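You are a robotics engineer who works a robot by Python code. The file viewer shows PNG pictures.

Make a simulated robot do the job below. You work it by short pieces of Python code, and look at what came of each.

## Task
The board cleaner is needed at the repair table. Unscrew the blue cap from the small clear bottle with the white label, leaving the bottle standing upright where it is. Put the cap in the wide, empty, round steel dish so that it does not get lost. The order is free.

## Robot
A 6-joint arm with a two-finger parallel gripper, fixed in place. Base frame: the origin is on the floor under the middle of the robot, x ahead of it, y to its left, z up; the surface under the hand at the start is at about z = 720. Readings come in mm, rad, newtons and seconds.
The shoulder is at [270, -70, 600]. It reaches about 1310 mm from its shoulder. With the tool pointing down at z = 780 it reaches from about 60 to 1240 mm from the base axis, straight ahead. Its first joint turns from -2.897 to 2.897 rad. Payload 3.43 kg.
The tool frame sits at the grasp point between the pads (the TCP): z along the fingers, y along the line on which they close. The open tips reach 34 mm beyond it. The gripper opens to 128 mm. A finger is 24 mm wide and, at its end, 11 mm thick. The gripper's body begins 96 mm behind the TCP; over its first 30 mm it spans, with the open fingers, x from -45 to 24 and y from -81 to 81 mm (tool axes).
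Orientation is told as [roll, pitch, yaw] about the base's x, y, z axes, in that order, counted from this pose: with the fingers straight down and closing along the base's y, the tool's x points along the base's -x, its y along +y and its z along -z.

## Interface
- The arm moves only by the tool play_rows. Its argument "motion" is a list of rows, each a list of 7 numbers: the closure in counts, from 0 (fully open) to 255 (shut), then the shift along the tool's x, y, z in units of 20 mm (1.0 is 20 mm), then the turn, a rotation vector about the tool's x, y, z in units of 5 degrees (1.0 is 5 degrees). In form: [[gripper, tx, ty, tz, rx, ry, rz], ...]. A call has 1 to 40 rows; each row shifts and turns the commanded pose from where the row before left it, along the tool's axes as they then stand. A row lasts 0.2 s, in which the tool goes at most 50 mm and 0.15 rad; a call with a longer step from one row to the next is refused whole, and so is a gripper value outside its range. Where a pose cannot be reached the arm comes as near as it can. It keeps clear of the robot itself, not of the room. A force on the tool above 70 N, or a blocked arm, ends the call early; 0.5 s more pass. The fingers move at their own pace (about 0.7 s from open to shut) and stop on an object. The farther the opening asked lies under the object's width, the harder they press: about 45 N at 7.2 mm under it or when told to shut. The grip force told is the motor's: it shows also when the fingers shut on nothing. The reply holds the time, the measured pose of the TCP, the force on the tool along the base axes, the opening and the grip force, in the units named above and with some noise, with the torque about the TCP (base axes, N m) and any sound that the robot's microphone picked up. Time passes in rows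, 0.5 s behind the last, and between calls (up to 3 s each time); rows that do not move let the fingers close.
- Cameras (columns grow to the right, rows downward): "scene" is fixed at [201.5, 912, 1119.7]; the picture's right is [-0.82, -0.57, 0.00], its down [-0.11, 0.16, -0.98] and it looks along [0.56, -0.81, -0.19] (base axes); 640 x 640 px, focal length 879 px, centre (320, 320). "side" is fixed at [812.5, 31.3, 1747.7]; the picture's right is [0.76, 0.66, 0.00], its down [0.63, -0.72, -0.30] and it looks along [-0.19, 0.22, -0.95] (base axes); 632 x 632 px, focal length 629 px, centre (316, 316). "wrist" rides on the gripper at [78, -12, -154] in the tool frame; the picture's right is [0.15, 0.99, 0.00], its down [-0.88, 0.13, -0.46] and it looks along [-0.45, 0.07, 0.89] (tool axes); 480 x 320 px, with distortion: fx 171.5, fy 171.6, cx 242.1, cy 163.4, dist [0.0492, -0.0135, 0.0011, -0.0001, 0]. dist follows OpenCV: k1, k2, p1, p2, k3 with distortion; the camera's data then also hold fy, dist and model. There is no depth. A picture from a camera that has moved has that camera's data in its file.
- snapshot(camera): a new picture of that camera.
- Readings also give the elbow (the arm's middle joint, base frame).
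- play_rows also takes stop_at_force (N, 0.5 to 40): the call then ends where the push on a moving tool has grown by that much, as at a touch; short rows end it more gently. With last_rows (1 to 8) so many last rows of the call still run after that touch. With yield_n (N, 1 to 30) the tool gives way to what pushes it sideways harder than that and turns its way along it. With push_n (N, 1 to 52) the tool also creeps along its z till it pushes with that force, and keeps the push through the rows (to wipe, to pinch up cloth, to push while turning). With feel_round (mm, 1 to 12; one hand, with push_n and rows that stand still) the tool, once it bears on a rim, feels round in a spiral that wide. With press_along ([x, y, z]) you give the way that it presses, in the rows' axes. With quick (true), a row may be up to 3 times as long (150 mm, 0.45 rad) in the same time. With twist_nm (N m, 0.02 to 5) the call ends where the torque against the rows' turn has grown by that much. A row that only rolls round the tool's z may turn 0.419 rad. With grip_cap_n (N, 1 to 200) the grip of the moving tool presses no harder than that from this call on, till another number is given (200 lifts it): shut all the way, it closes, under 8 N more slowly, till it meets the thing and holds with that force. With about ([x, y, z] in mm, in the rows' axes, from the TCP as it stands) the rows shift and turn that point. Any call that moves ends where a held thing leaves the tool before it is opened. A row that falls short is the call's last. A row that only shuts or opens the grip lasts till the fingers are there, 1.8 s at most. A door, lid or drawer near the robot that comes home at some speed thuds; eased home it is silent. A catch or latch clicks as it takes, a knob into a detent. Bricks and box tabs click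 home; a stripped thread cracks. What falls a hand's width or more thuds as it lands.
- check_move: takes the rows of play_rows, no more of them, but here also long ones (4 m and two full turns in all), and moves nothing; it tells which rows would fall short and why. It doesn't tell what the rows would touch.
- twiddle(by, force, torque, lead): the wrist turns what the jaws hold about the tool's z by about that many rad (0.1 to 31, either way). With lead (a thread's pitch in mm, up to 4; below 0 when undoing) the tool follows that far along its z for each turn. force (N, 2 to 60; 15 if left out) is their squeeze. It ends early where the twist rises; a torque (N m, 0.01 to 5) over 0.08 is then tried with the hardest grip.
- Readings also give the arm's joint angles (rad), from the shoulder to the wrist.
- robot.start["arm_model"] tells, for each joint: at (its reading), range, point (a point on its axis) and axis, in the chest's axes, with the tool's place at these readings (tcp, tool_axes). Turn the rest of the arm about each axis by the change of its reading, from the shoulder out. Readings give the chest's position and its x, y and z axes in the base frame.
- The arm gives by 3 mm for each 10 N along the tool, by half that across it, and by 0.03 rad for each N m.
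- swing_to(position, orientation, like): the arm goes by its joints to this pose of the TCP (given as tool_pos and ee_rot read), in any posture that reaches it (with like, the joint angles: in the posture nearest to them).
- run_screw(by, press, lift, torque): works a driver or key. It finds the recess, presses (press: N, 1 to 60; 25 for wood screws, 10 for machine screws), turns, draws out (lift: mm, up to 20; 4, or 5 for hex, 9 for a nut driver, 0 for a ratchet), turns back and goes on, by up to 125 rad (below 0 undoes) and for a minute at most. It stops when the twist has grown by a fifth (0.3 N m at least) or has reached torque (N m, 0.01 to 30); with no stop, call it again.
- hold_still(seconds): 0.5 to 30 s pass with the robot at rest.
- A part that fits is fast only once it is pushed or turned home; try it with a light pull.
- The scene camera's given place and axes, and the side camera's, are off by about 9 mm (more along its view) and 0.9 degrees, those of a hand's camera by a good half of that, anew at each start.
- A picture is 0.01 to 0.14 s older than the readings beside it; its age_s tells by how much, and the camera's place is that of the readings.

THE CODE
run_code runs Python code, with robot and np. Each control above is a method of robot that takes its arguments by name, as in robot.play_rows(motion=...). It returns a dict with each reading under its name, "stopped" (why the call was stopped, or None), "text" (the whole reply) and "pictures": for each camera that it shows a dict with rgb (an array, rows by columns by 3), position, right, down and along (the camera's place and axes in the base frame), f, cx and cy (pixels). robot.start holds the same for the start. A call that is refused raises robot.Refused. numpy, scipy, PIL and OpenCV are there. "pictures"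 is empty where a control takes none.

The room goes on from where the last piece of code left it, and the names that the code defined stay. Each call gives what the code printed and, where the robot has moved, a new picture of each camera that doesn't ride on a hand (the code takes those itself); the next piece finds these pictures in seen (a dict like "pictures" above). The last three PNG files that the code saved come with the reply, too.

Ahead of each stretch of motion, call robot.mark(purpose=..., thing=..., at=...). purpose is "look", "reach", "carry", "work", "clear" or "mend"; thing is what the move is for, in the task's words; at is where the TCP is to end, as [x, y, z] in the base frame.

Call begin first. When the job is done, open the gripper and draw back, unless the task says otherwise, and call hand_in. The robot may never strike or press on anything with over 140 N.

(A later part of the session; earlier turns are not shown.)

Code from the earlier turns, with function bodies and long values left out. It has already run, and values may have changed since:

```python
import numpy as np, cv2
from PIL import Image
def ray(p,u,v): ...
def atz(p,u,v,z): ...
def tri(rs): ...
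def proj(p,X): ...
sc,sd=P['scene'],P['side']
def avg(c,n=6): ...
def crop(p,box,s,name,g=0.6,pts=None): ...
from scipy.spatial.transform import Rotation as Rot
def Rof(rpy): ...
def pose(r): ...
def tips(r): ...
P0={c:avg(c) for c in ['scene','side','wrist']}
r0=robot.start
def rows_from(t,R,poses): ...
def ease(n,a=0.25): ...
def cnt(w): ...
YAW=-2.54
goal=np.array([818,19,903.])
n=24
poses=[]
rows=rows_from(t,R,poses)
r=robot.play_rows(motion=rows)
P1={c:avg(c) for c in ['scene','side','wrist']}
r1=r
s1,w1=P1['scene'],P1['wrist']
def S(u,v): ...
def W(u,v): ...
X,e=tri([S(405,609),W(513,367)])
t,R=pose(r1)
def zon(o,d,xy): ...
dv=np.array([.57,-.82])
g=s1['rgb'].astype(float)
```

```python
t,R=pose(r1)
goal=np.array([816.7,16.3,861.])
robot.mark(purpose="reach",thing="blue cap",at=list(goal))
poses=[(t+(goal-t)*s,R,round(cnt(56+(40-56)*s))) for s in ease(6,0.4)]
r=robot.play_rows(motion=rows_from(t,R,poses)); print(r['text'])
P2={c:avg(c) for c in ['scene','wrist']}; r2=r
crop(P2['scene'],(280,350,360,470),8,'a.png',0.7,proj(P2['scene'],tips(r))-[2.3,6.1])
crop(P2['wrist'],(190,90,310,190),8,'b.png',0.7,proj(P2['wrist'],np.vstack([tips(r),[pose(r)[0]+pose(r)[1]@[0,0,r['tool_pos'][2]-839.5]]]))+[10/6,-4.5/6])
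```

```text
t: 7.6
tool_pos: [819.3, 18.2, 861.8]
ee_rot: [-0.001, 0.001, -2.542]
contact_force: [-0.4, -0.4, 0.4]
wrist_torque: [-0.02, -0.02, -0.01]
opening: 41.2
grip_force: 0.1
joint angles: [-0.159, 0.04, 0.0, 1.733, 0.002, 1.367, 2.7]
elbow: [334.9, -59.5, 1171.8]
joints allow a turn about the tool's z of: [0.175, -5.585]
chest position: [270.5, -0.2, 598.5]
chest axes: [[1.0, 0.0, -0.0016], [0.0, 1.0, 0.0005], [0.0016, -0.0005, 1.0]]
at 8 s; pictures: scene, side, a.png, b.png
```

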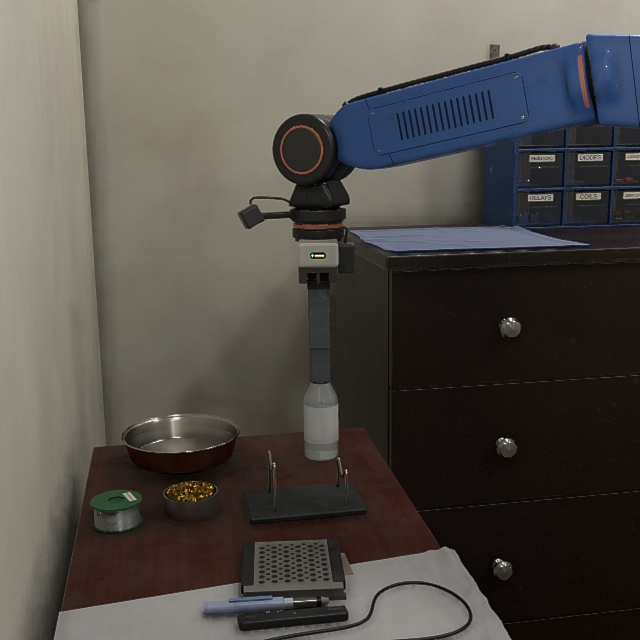

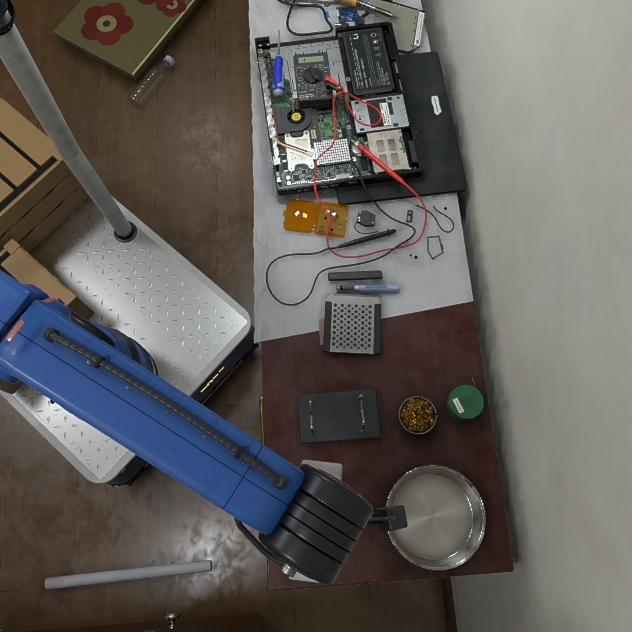

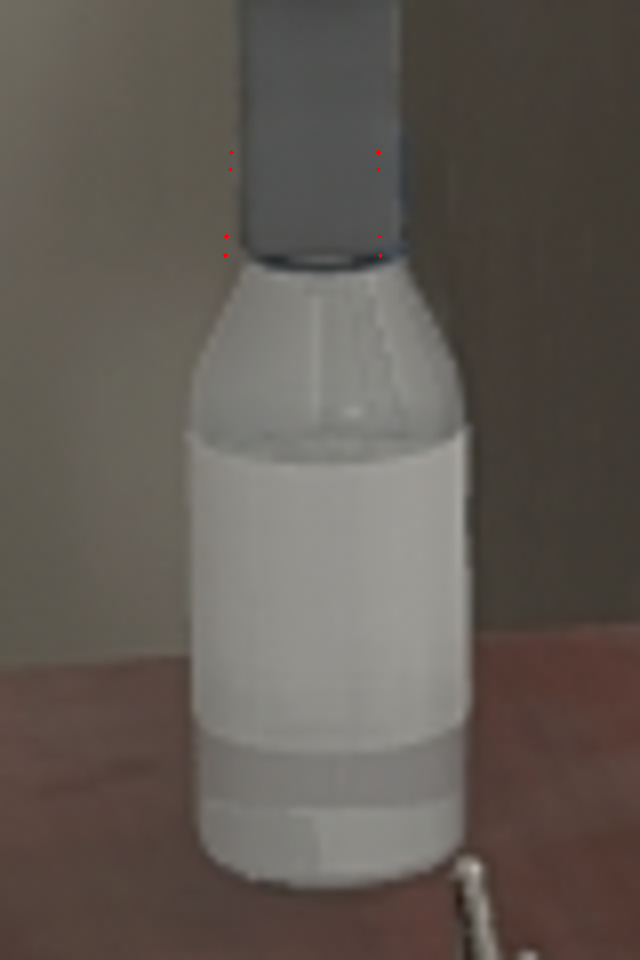

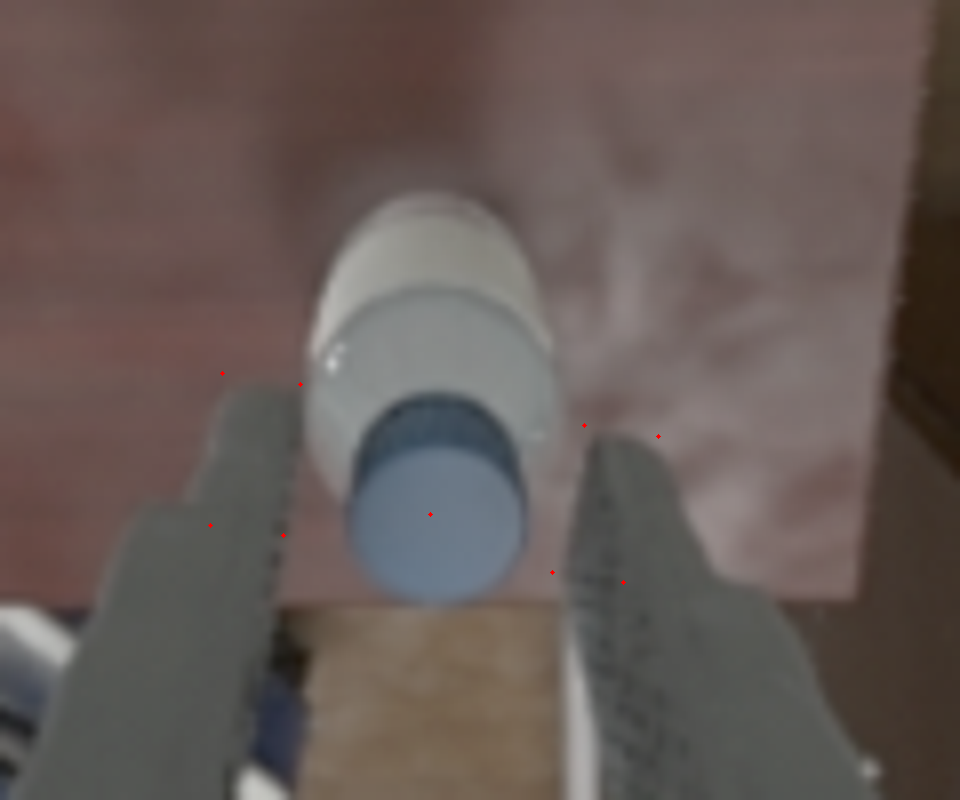

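```python
robot.mark(purpose="reach",thing="blue cap",at=[817,16.5,861])
r=robot.play_rows(motion=[[190,-0.03,0.015,0.03,0,0,0],[255,0,0,0,0,0,0],[255,0,0,0,0,0,0]]); print(r['text'])
P3={c:avg(c) for c in ['scene','wrist']}; r3=r
print(robot.snapshot(camera='wrist')['text'])
crop(P3['scene'],(280,350,360,470),8,'a.png',0.7)
crop(P3['wrist'],(190,90,310,190),8,'b.png',0.7)
```

```text
t: 8.8
tool_pos: [819.9, 17.1, 862.4]
ee_rot: [-0.003, 0.001, -2.542]
contact_force: [-0.1, -0.5, -0.6]
mean force: [-0.46, -0.07, -0.56]
wrist_torque: [0.0, -0.02, 0.03]
opening: 24.5
grip_force: 45.3
joint angles: [-0.157, 0.04, 0.0, 1.735, 0.002, 1.367, 2.698]
elbow: [334.9, -59.5, 1171.8]
joints allow a turn about the tool's z of: [0.175, -5.585]
chest position: [270.5, -0.2, 598.5]
chest axes: [[1.0, 0.0, -0.0016], [0.0, 1.0, 0.0005], [0.0016, -0.0005, 1.0]]
taken
at 9 s; pictures: scene, side, a.png, b.png
```

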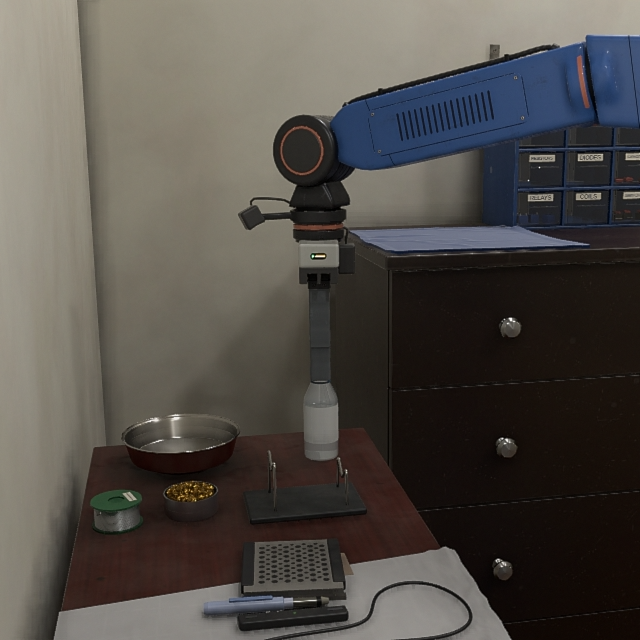

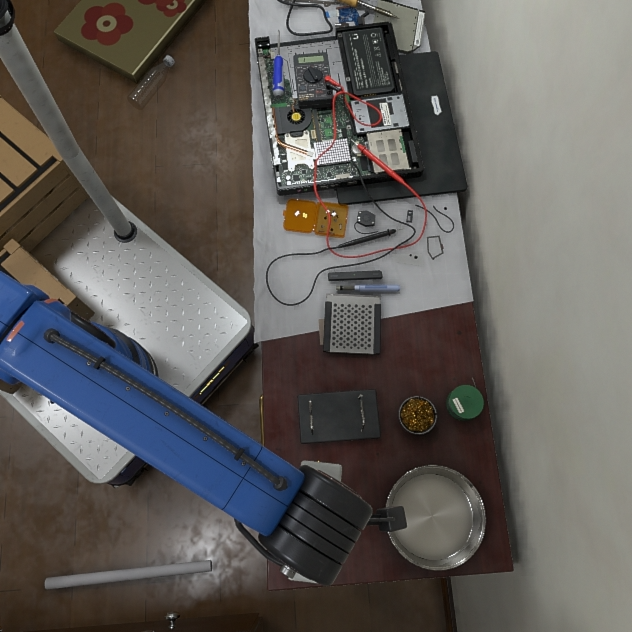

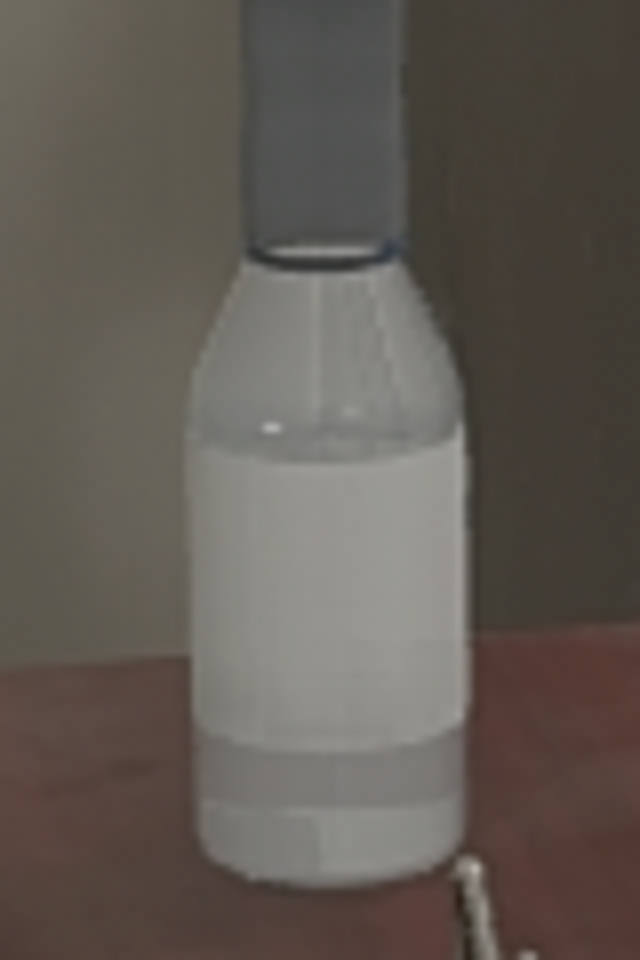

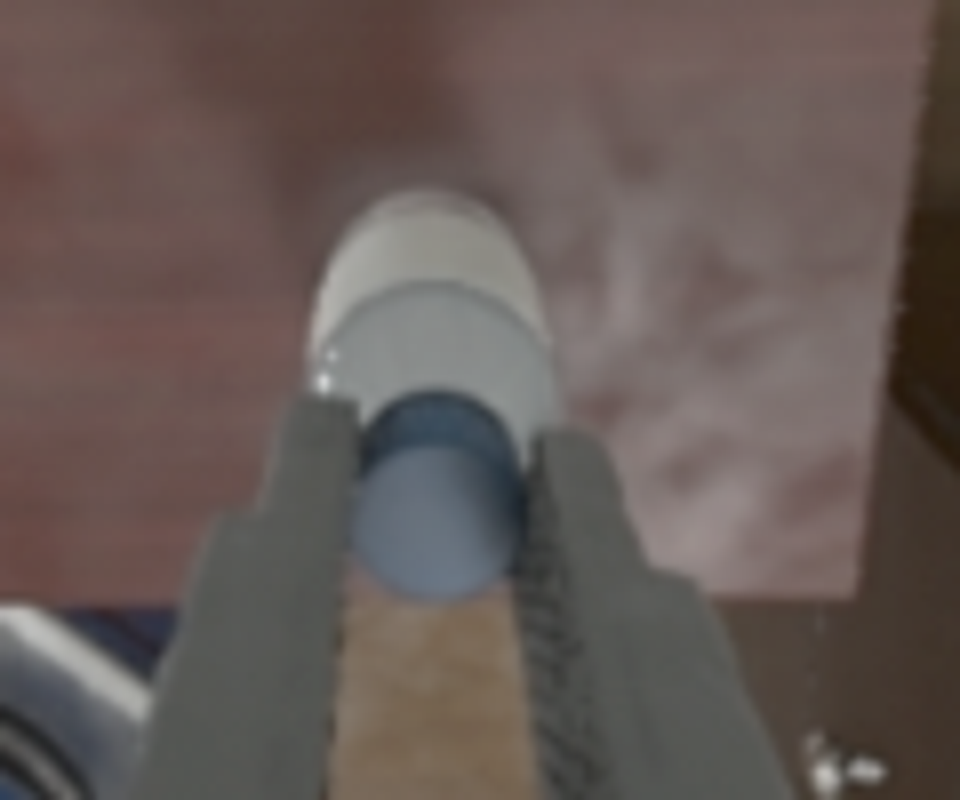

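```python
robot.mark(purpose="work",thing="blue cap",at=[819,17,862])
rows=[[255,0,0,0,0,0,0]]*6+[[255,0,0,0,0,0,-0.8]]*4
r=robot.play_rows(motion=rows,push_n=42); print(r['text'])
P4={c:avg(c) for c in ['scene','wrist']}; r4=r
crop(P4['scene'],(280,350,360,470),8,'a.png',0.7)
crop(P4['wrist'],(190,90,310,190),8,'b.png',0.7)
```

```text
t: 11.2
tool_pos: [819.7, 17.5, 862.0]
ee_rot: [0.005, 0.001, -2.274]
contact_force: [-0.4, 0.2, 40.2]
wrist_torque: [0.01, 0.07, -0.28]
opening: 24.5
grip_force: 45.3
joint angles: [-0.161, 0.04, 0.0, 1.738, -0.003, 1.358, 2.435]
elbow: [334.9, -59.5, 1171.8]
joints allow a turn about the tool's z of: [0.524, -5.411]
chest position: [269.8, -0.2, 599.5]
chest axes: [[1.0, 0.0, -0.0003], [0.0, 1.0, 0.0005], [0.0003, -0.0005, 1.0]]
at 11 s; pictures: scene, side, a.png, b.png
```

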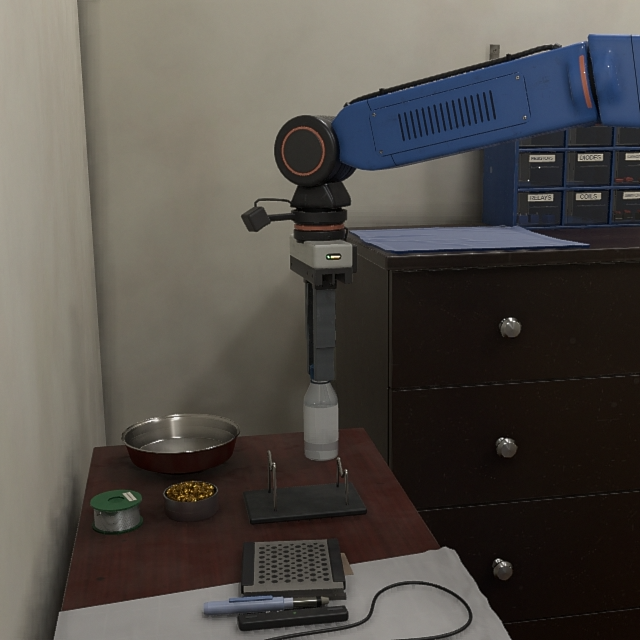

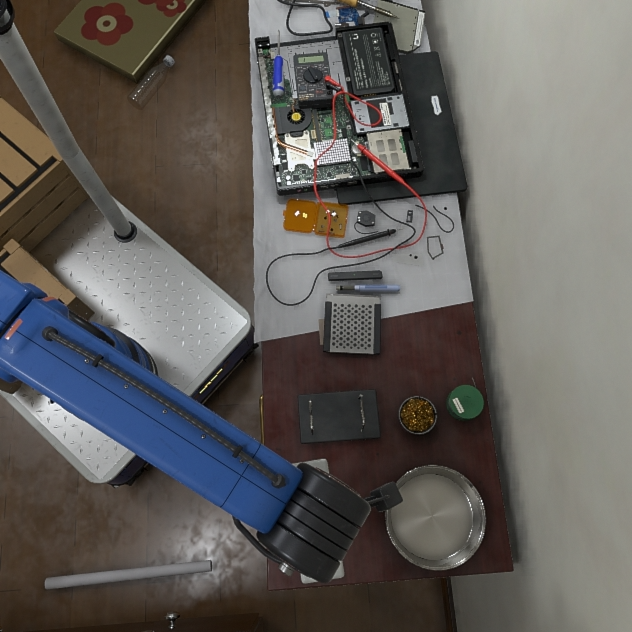

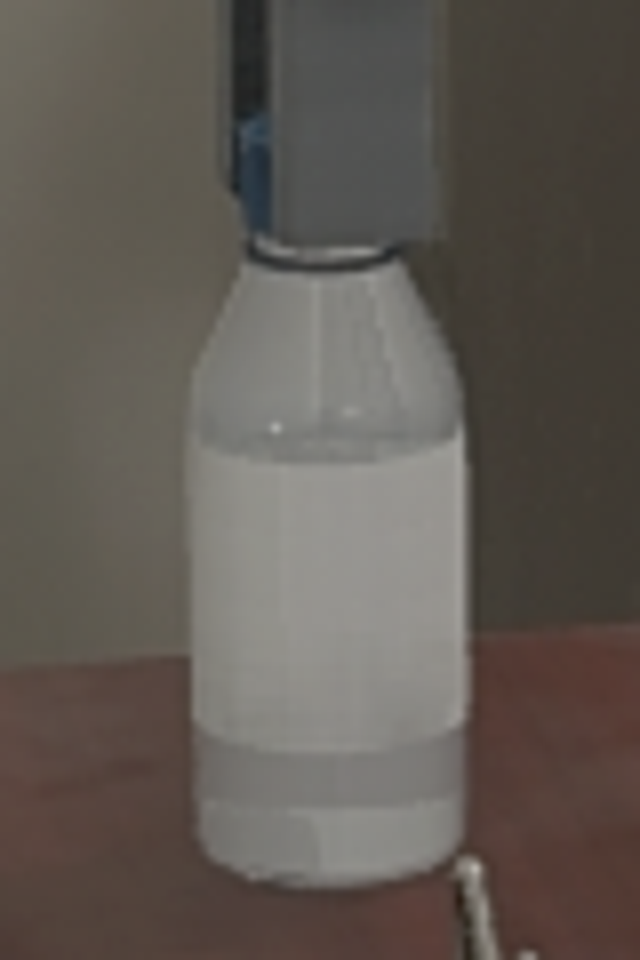

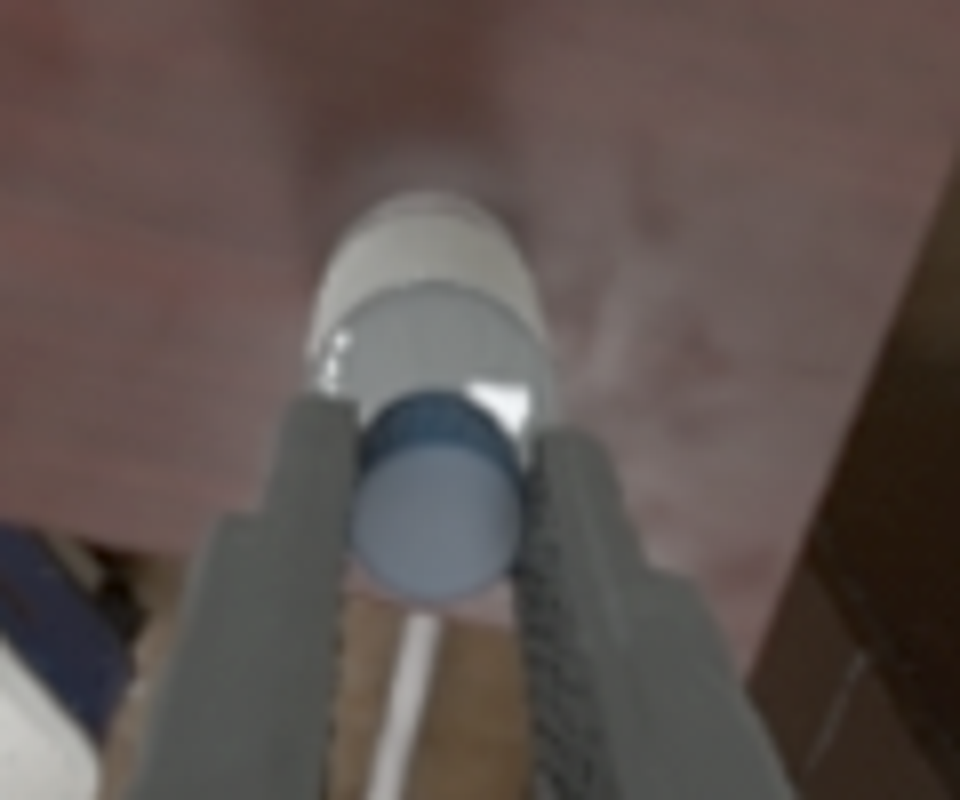

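```python
P4['scene']=avg('scene',16)
def strip(ps,box,s,name,lo=20,hi=150):
    ims=[]
    for p in ps:
        im=np.clip((p['rgb'].astype(float)-lo)/(hi-lo),0,1)*255
        im=Image.fromarray(im.astype(np.uint8)).crop(box); ims.append(np.array(im.resize((im.width*s,im.height*s),Image.LANCZOS)))
    Image.fromarray(np.hstack(ims)).save(name)
strip([P2['scene'],P3['scene'],P4['scene']],(298,365,346,465),9,'a.png')
for p in (P0,P1,P2,P3,P4):
    print(p['scene']['rgb'][404:444:2,336:340,1].T)
```

```text
[[ 81 121 118 116 114 112 111 110 110 110 109 107 106 104 102  98  93  90
   88  77]
 [111 124 122 122 120 118 117 116 115 113 112 110 109 106 104 102 100 101
   82  68]
 [ 63  63  64  64  47  44  48  61  62  79  77  76  75  72  72  72  80  69
   44  43]
 [ 32  31  31  32  31  32  32  32  32  35  34  34  33  31  32  31  33  32
   29  31]]
[[ 83 126 124 124 124 123 123 123 123 122 122 120 120 117 114 110 106 105
  104  75]
 [116 128 130 130 129 130 130 129 127 126 124 123 121 118 116 112 108 109
   88  67]
 [ 67  64  67  68  50  47  52  66  67  85  84  83  81  80  79  77  84  74
   44  42]
 [ 31  30  30  31  29  30  29  31  31  34  34  33  32  33  33  31  34  32
   30  30]]
[[ 82 126 123 124 124 123 123 123 123 123 122 120 119 116 114 111 107 104
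  104  75]
 [118 129 129 129 129 130 129 128 127 124 124 122 121 117 115 112 108 109
   88  67]
 [ 68  64  66  66  49  47  52  66  66  85  84  84  81  80  78  78  85  74
   45  43]
 [ 30  29  30  30  29  30  29  30  30  35  34  33  32  32  32  32  35  31
   30  31]]
[[ 90 124 122 121 122 121 121 120 120 120 120 120 119 114 115 113 112 116
  110  74]
 [117 124 127 128 122 122 125 125 125 125 124 125 123 118 116 115 114 116
   87  67]
 [ 44  45  65  66  50  53  64  64  64  65  64  64  64  64  78  78  78  60
   42  41]
 [ 29  28  30  31  30  31  32  31  30  31  31  31  29  29  32  32  32  30
   31  30]]
[[ 82 124 120 120 120 120 120 120 120 118 119 120 118 112 112 110 108 114
  116  74]
 [115 124 127 126 126 125 125 125 125 125 125 125 123 118 115 113 111 114
   87  68]
 [ 43  44  65  64  64  64  64  64  64  64  64  64  64  62  77  76  76  59
   42  41]
 [ 30  29  31  31  31  31  31  31  31  31  31  31  29  30  33  31  32  28
   30  30]]
at 11 s; pictures: a.png
```

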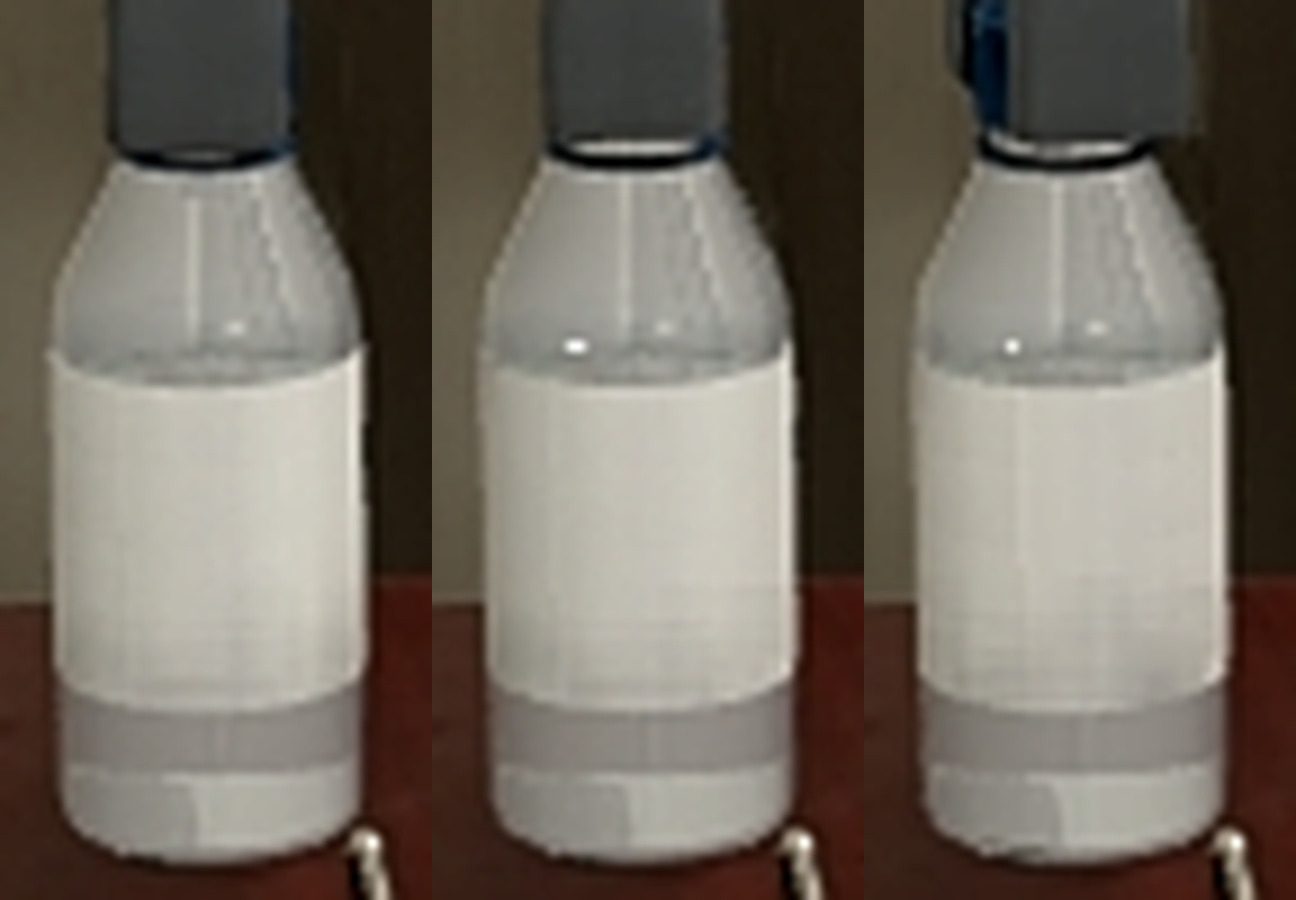

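```python
rows=[[255,0,0,0,0,0,0]]*3+[[255,0,0,0,0,0,-0.6]]*4
r=robot.play_rows(motion=rows,push_n=52); print(r['text'])
P5={c:avg(c,12) for c in ['scene','wrist']}; r5=r
strip([P3['scene'],P4['scene'],P5['scene']],(298,355,346,465),9,'a.png')
strip([P3['wrist'],P4['wrist'],P5['wrist']],(218,105,270,175),9,'b.png',20,190)
```

```text
t: 13.1
tool_pos: [818.9, 17.1, 857.1]
ee_rot: [0.008, 0.008, -2.057]
contact_force: [1.2, 0.5, 46.9]
wrist_torque: [0.1, -0.01, -0.16]
opening: 24.2
grip_force: 44.6
joint angles: [-0.157, 0.038, 0.0, 1.751, 0.002, 1.34, 2.215]
elbow: [337.2, -56.9, 1169.6]
joints allow a turn about the tool's z of: [0.698, -5.236]
chest position: [269.6, -0.2, 599.6]
chest axes: [[1.0, 0.0, 0.0], [0.0, 1.0, 0.0005], [0.0, -0.0005, 1.0]]
at 13 s; pictures: scene, side, a.png, b.png
```

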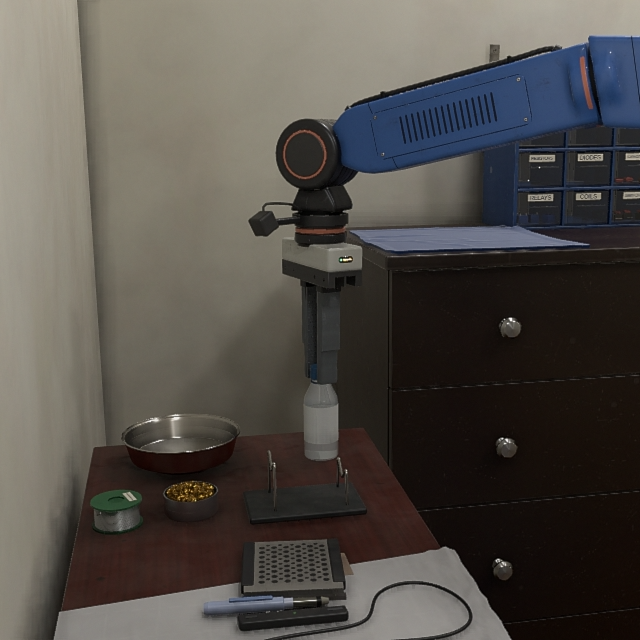

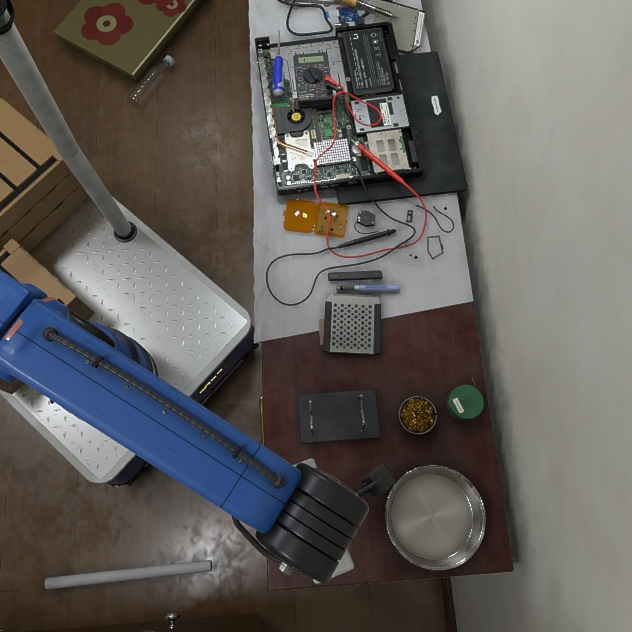

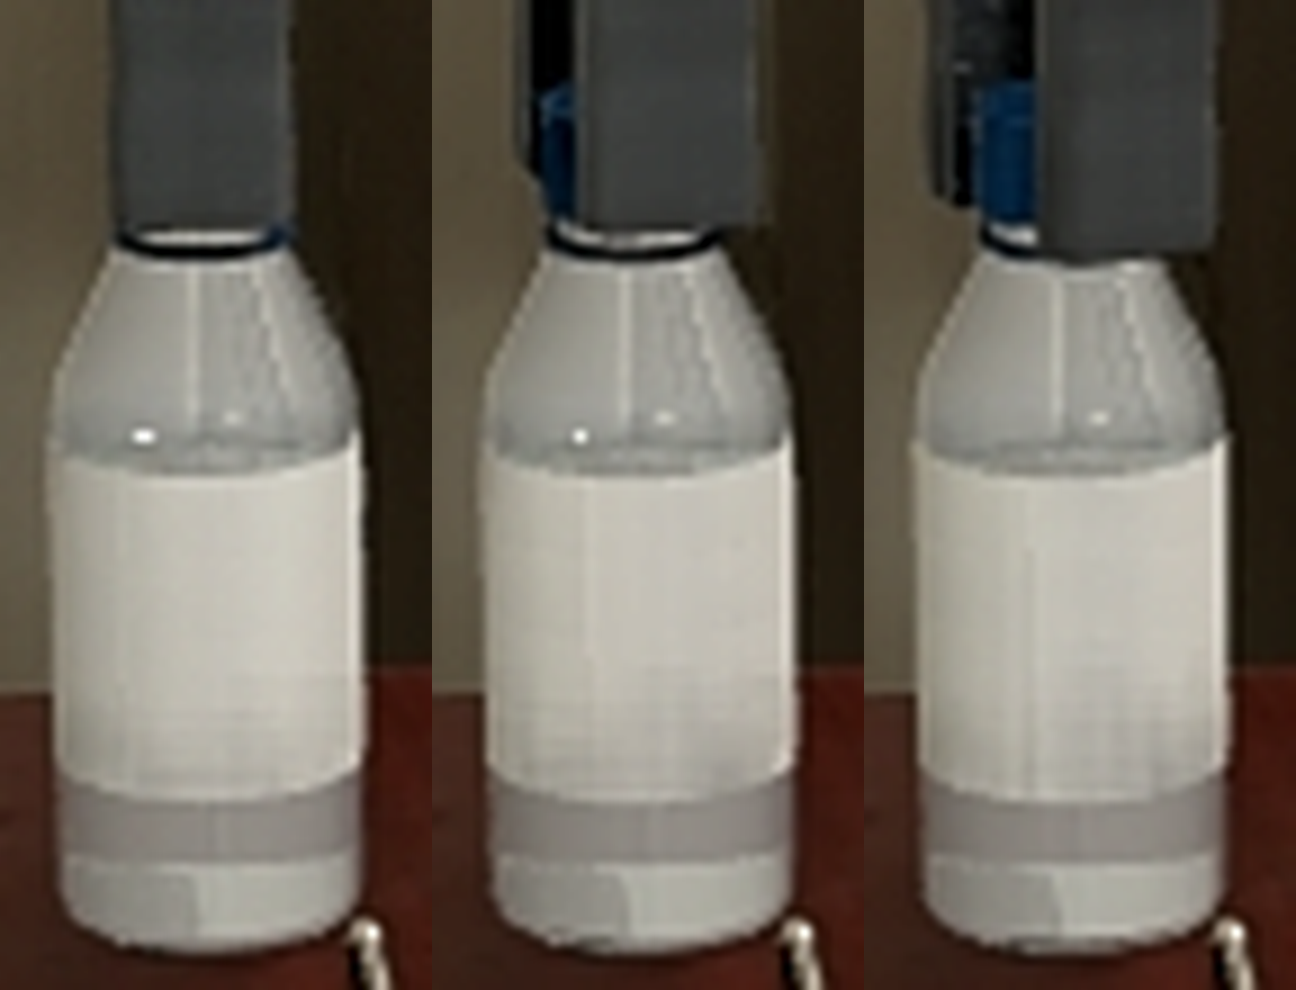

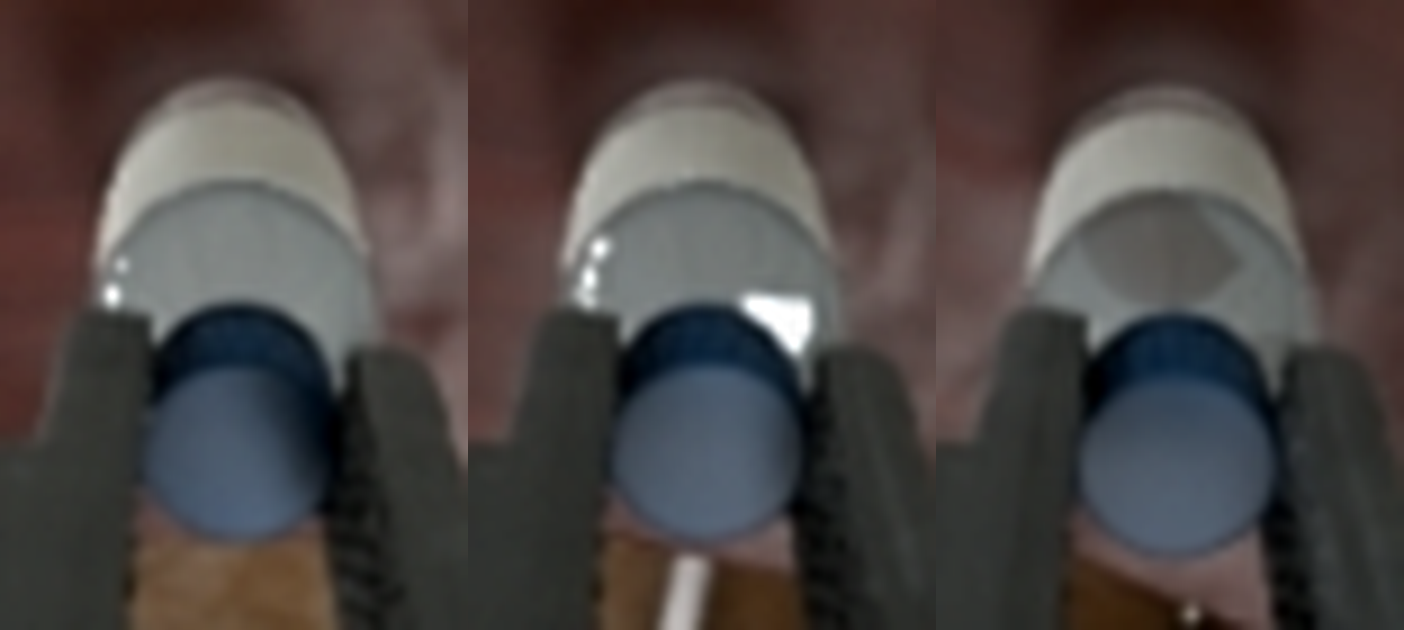

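```python
ims=[]
for p in (P0,P1,P2,P3,P4,P5):
    g=p['scene']['rgb'].astype(float).mean(2)[400:448,300:342]
    h=g-cv2.GaussianBlur(g,(0,0),2.0)
    ims.append(cv2.resize(np.clip(128+h*30,0,255).astype(np.uint8),None,fx=10,fy=10,interpolation=cv2.INTER_CUBIC))
Image.fromarray(np.vstack([np.hstack(ims[:3]),np.hstack(ims[3:])])).save('a.png')
strip([P1['scene'],P4['scene'],P5['scene']],(304,355,338,392),13,'b.png',0,100)
strip([P2['wrist'],P3['wrist'],P4['wrist'],P5['wrist']],(230,134,260,170),11,'c.png',0,110)
```

```text
at 13 s; pictures: a.png, b.png, c.png
```

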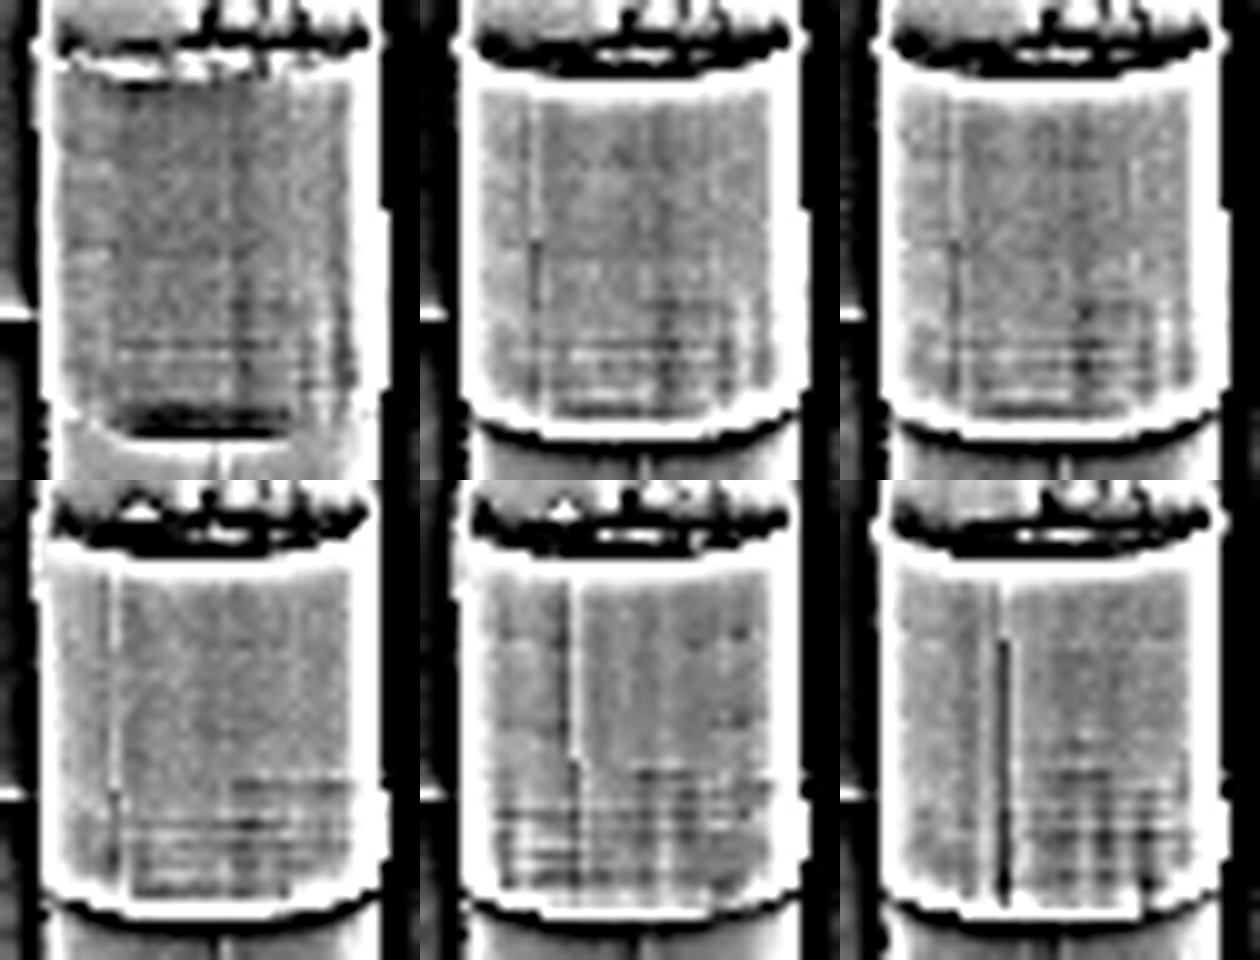

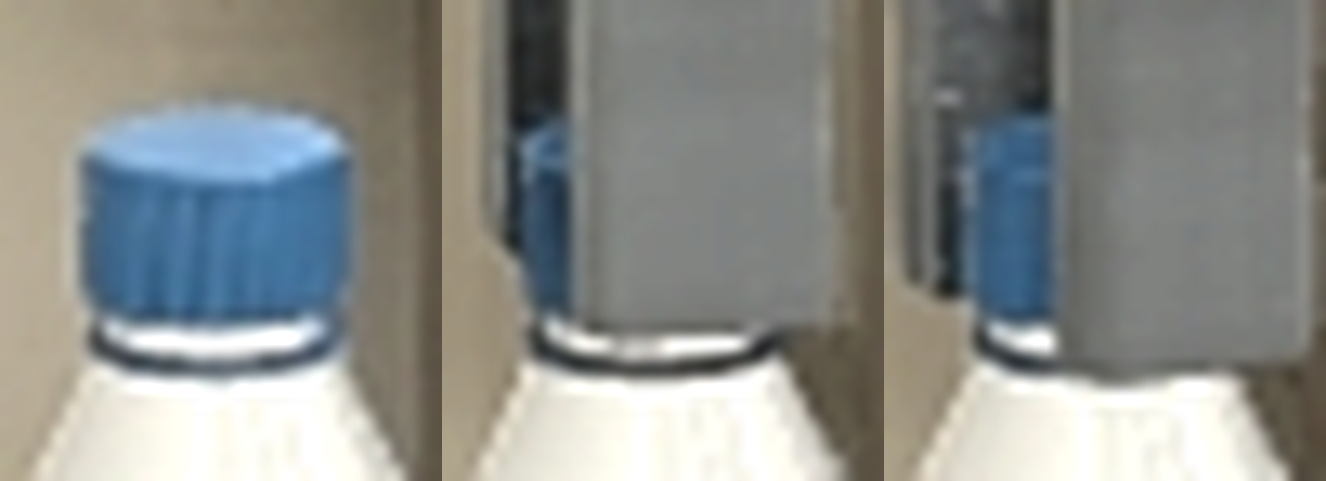

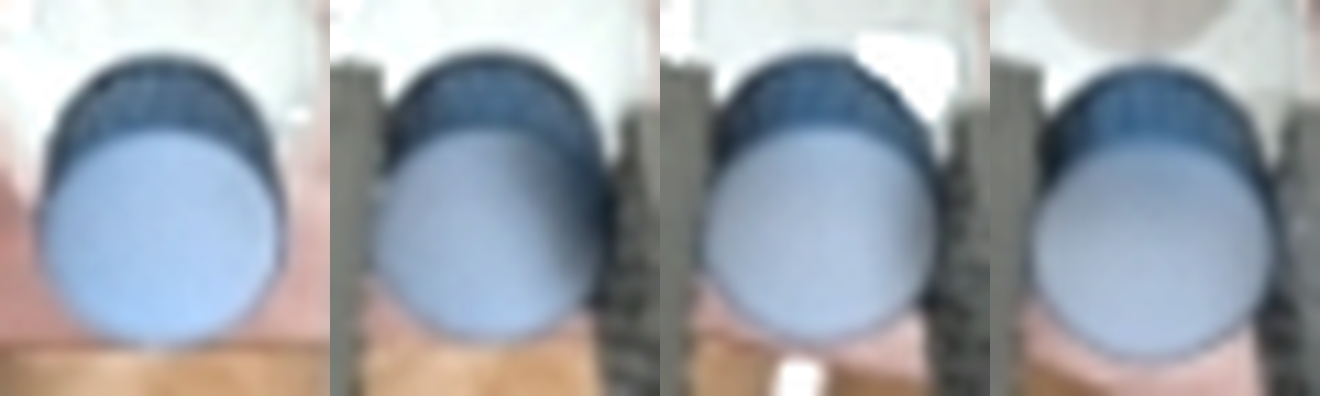

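```python
def seam(ps,name):
    ims=[]
    for p in ps:
        g=p['scene']['rgb'].astype(float).mean(2)[400:448,300:342]
        h=g-cv2.GaussianBlur(g,(0,0),2.0)
        ims.append(cv2.resize(np.clip(128+h*30,0,255).astype(np.uint8),None,fx=10,fy=10,interpolation=cv2.INTER_CUBIC))
    Image.fromarray(np.hstack(ims)).save(name)
rows=[[255,0,0,0,0,0,0]]*1+[[255,0,0,0,0,0,-0.6]]*3
r=robot.play_rows(motion=rows,push_n=39); print(r['text'])
P6={c:avg(c,12) for c in ['scene','wrist']}; r6=r
strip([P4['scene'],P5['scene'],P6['scene']],(298,355,346,465),9,'a.png')
seam([P4,P5,P6],'b.png')
```

```text
t: 14.4
tool_pos: [819.3, 17.5, 857.1]
ee_rot: [0.008, 0.005, -1.901]
contact_force: [-1.3, 0.2, 39.2]
wrist_torque: [0.02, 0.06, -0.22]
opening: 24.3
grip_force: 45.1
joint angles: [-0.159, 0.04, 0.0, 1.747, 0.0, 1.346, 2.061]
elbow: [337.5, -59.1, 1170.3]
joints allow a turn about the tool's z of: [0.873, -5.061]
chest position: [269.7, -0.3, 599.5]
chest axes: [[1.0, 0.0, -0.0003], [0.0, 1.0, 0.0006], [0.0003, -0.0006, 1.0]]
at 14 s; pictures: scene, side, a.png, b.png
```

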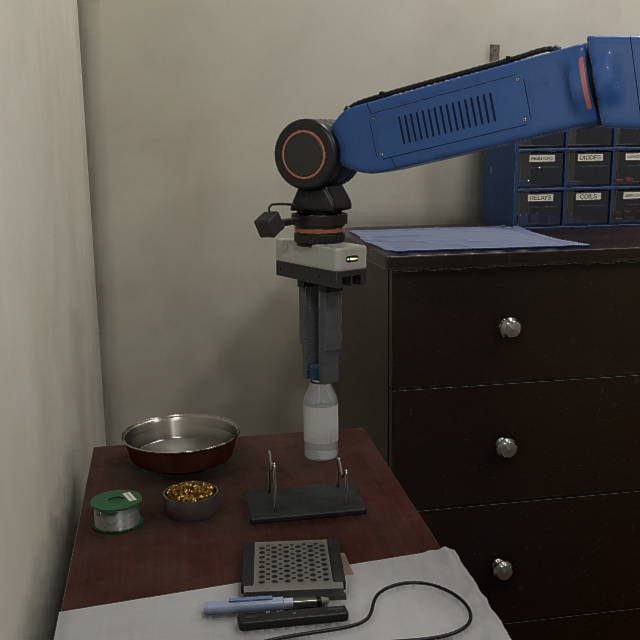

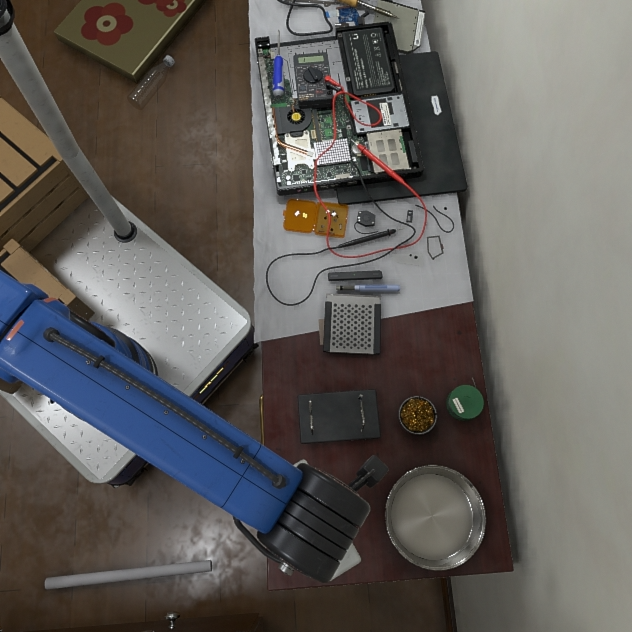

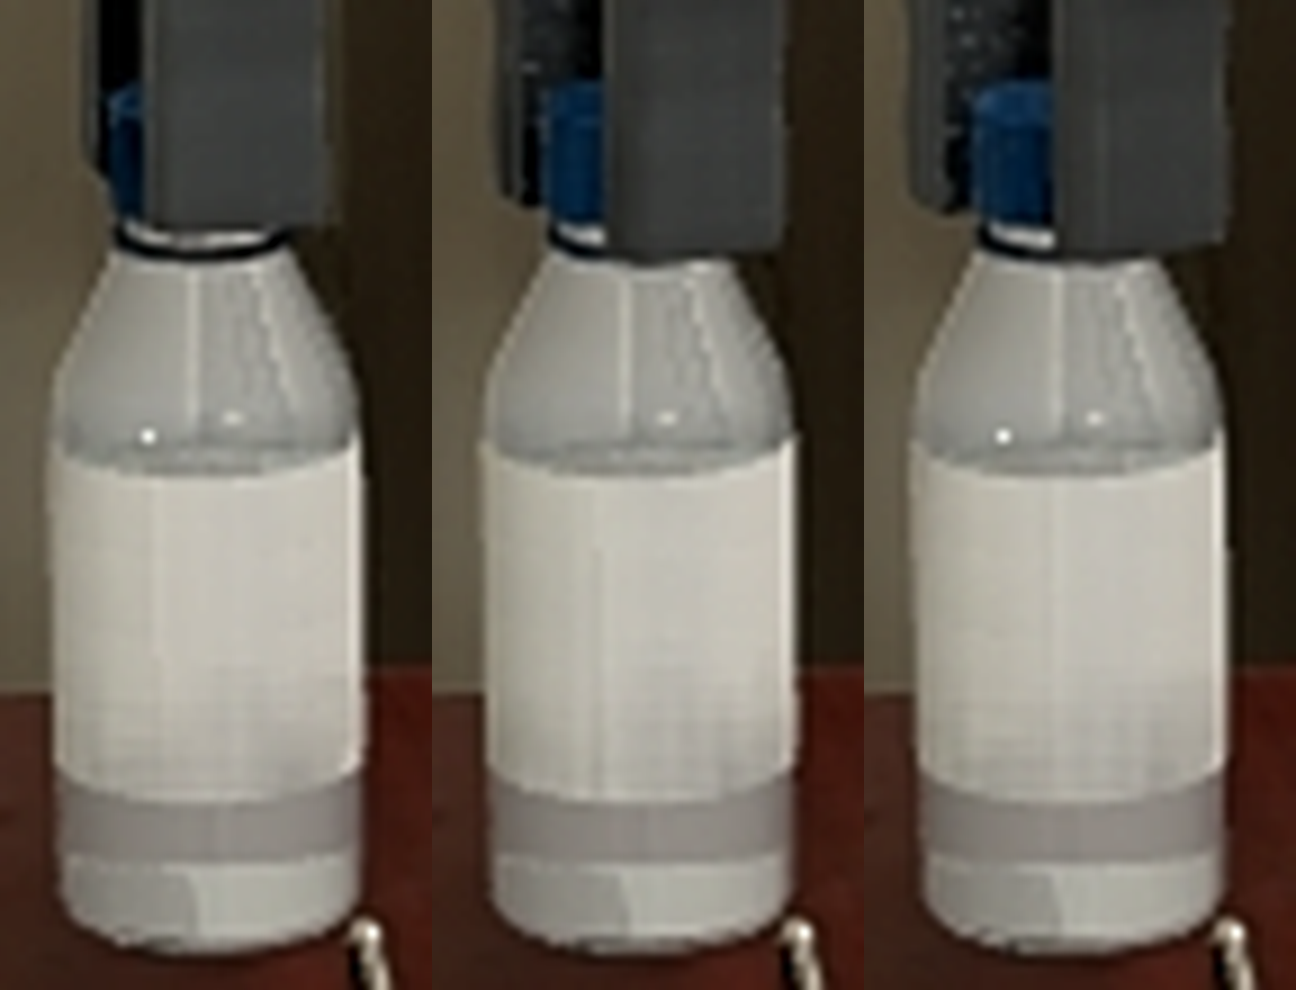

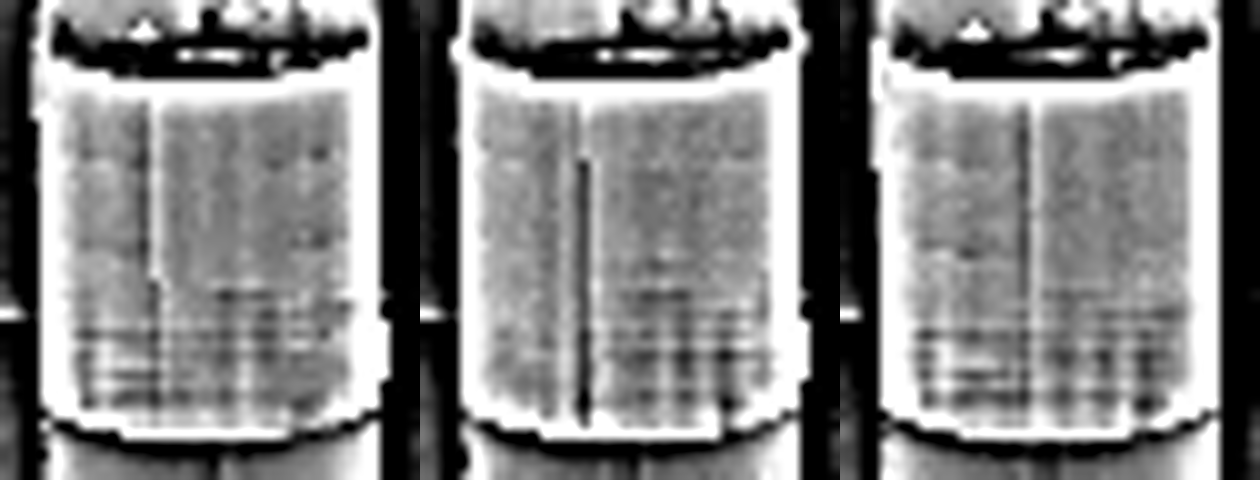

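```python
robot.mark(purpose="mend",thing="small clear bottle",at=[819,17,857])
rows=[[255,0,0,0,0,0,0]]*3+[[255,0,0,0,0,0,a] for a in (1.2,2.4,2.4,1.2)]
r=robot.play_rows(motion=rows,push_n=2); print(r['text'])
P7={c:avg(c,12) for c in ['scene','wrist']}; r7=r
strip([P3['scene'],P6['scene'],P7['scene']],(298,355,346,465),9,'a.png')
seam([P3,P6,P7],'b.png')
```

```text
t: 16.2
tool_pos: [819.0, 17.4, 857.3]
ee_rot: [0.006, 0.006, -2.525]
contact_force: [0.8, 0.0, 2.1]
wrist_torque: [0.02, -0.06, 0.05]
opening: 24.3
grip_force: 45.2
joint angles: [-0.159, 0.037, 0.0, 1.749, -0.002, 1.346, 2.686]
elbow: [336.5, -60.1, 1169.9]
joints allow a turn about the tool's z of: [0.175, -5.585]
chest position: [271.1, 0.2, 597.7]
chest axes: [[1.0, 0.0, -0.0014], [0.0, 1.0, 0.0004], [0.0014, -0.0004, 1.0]]
at 16 s; pictures: scene, side, a.png, b.png
```

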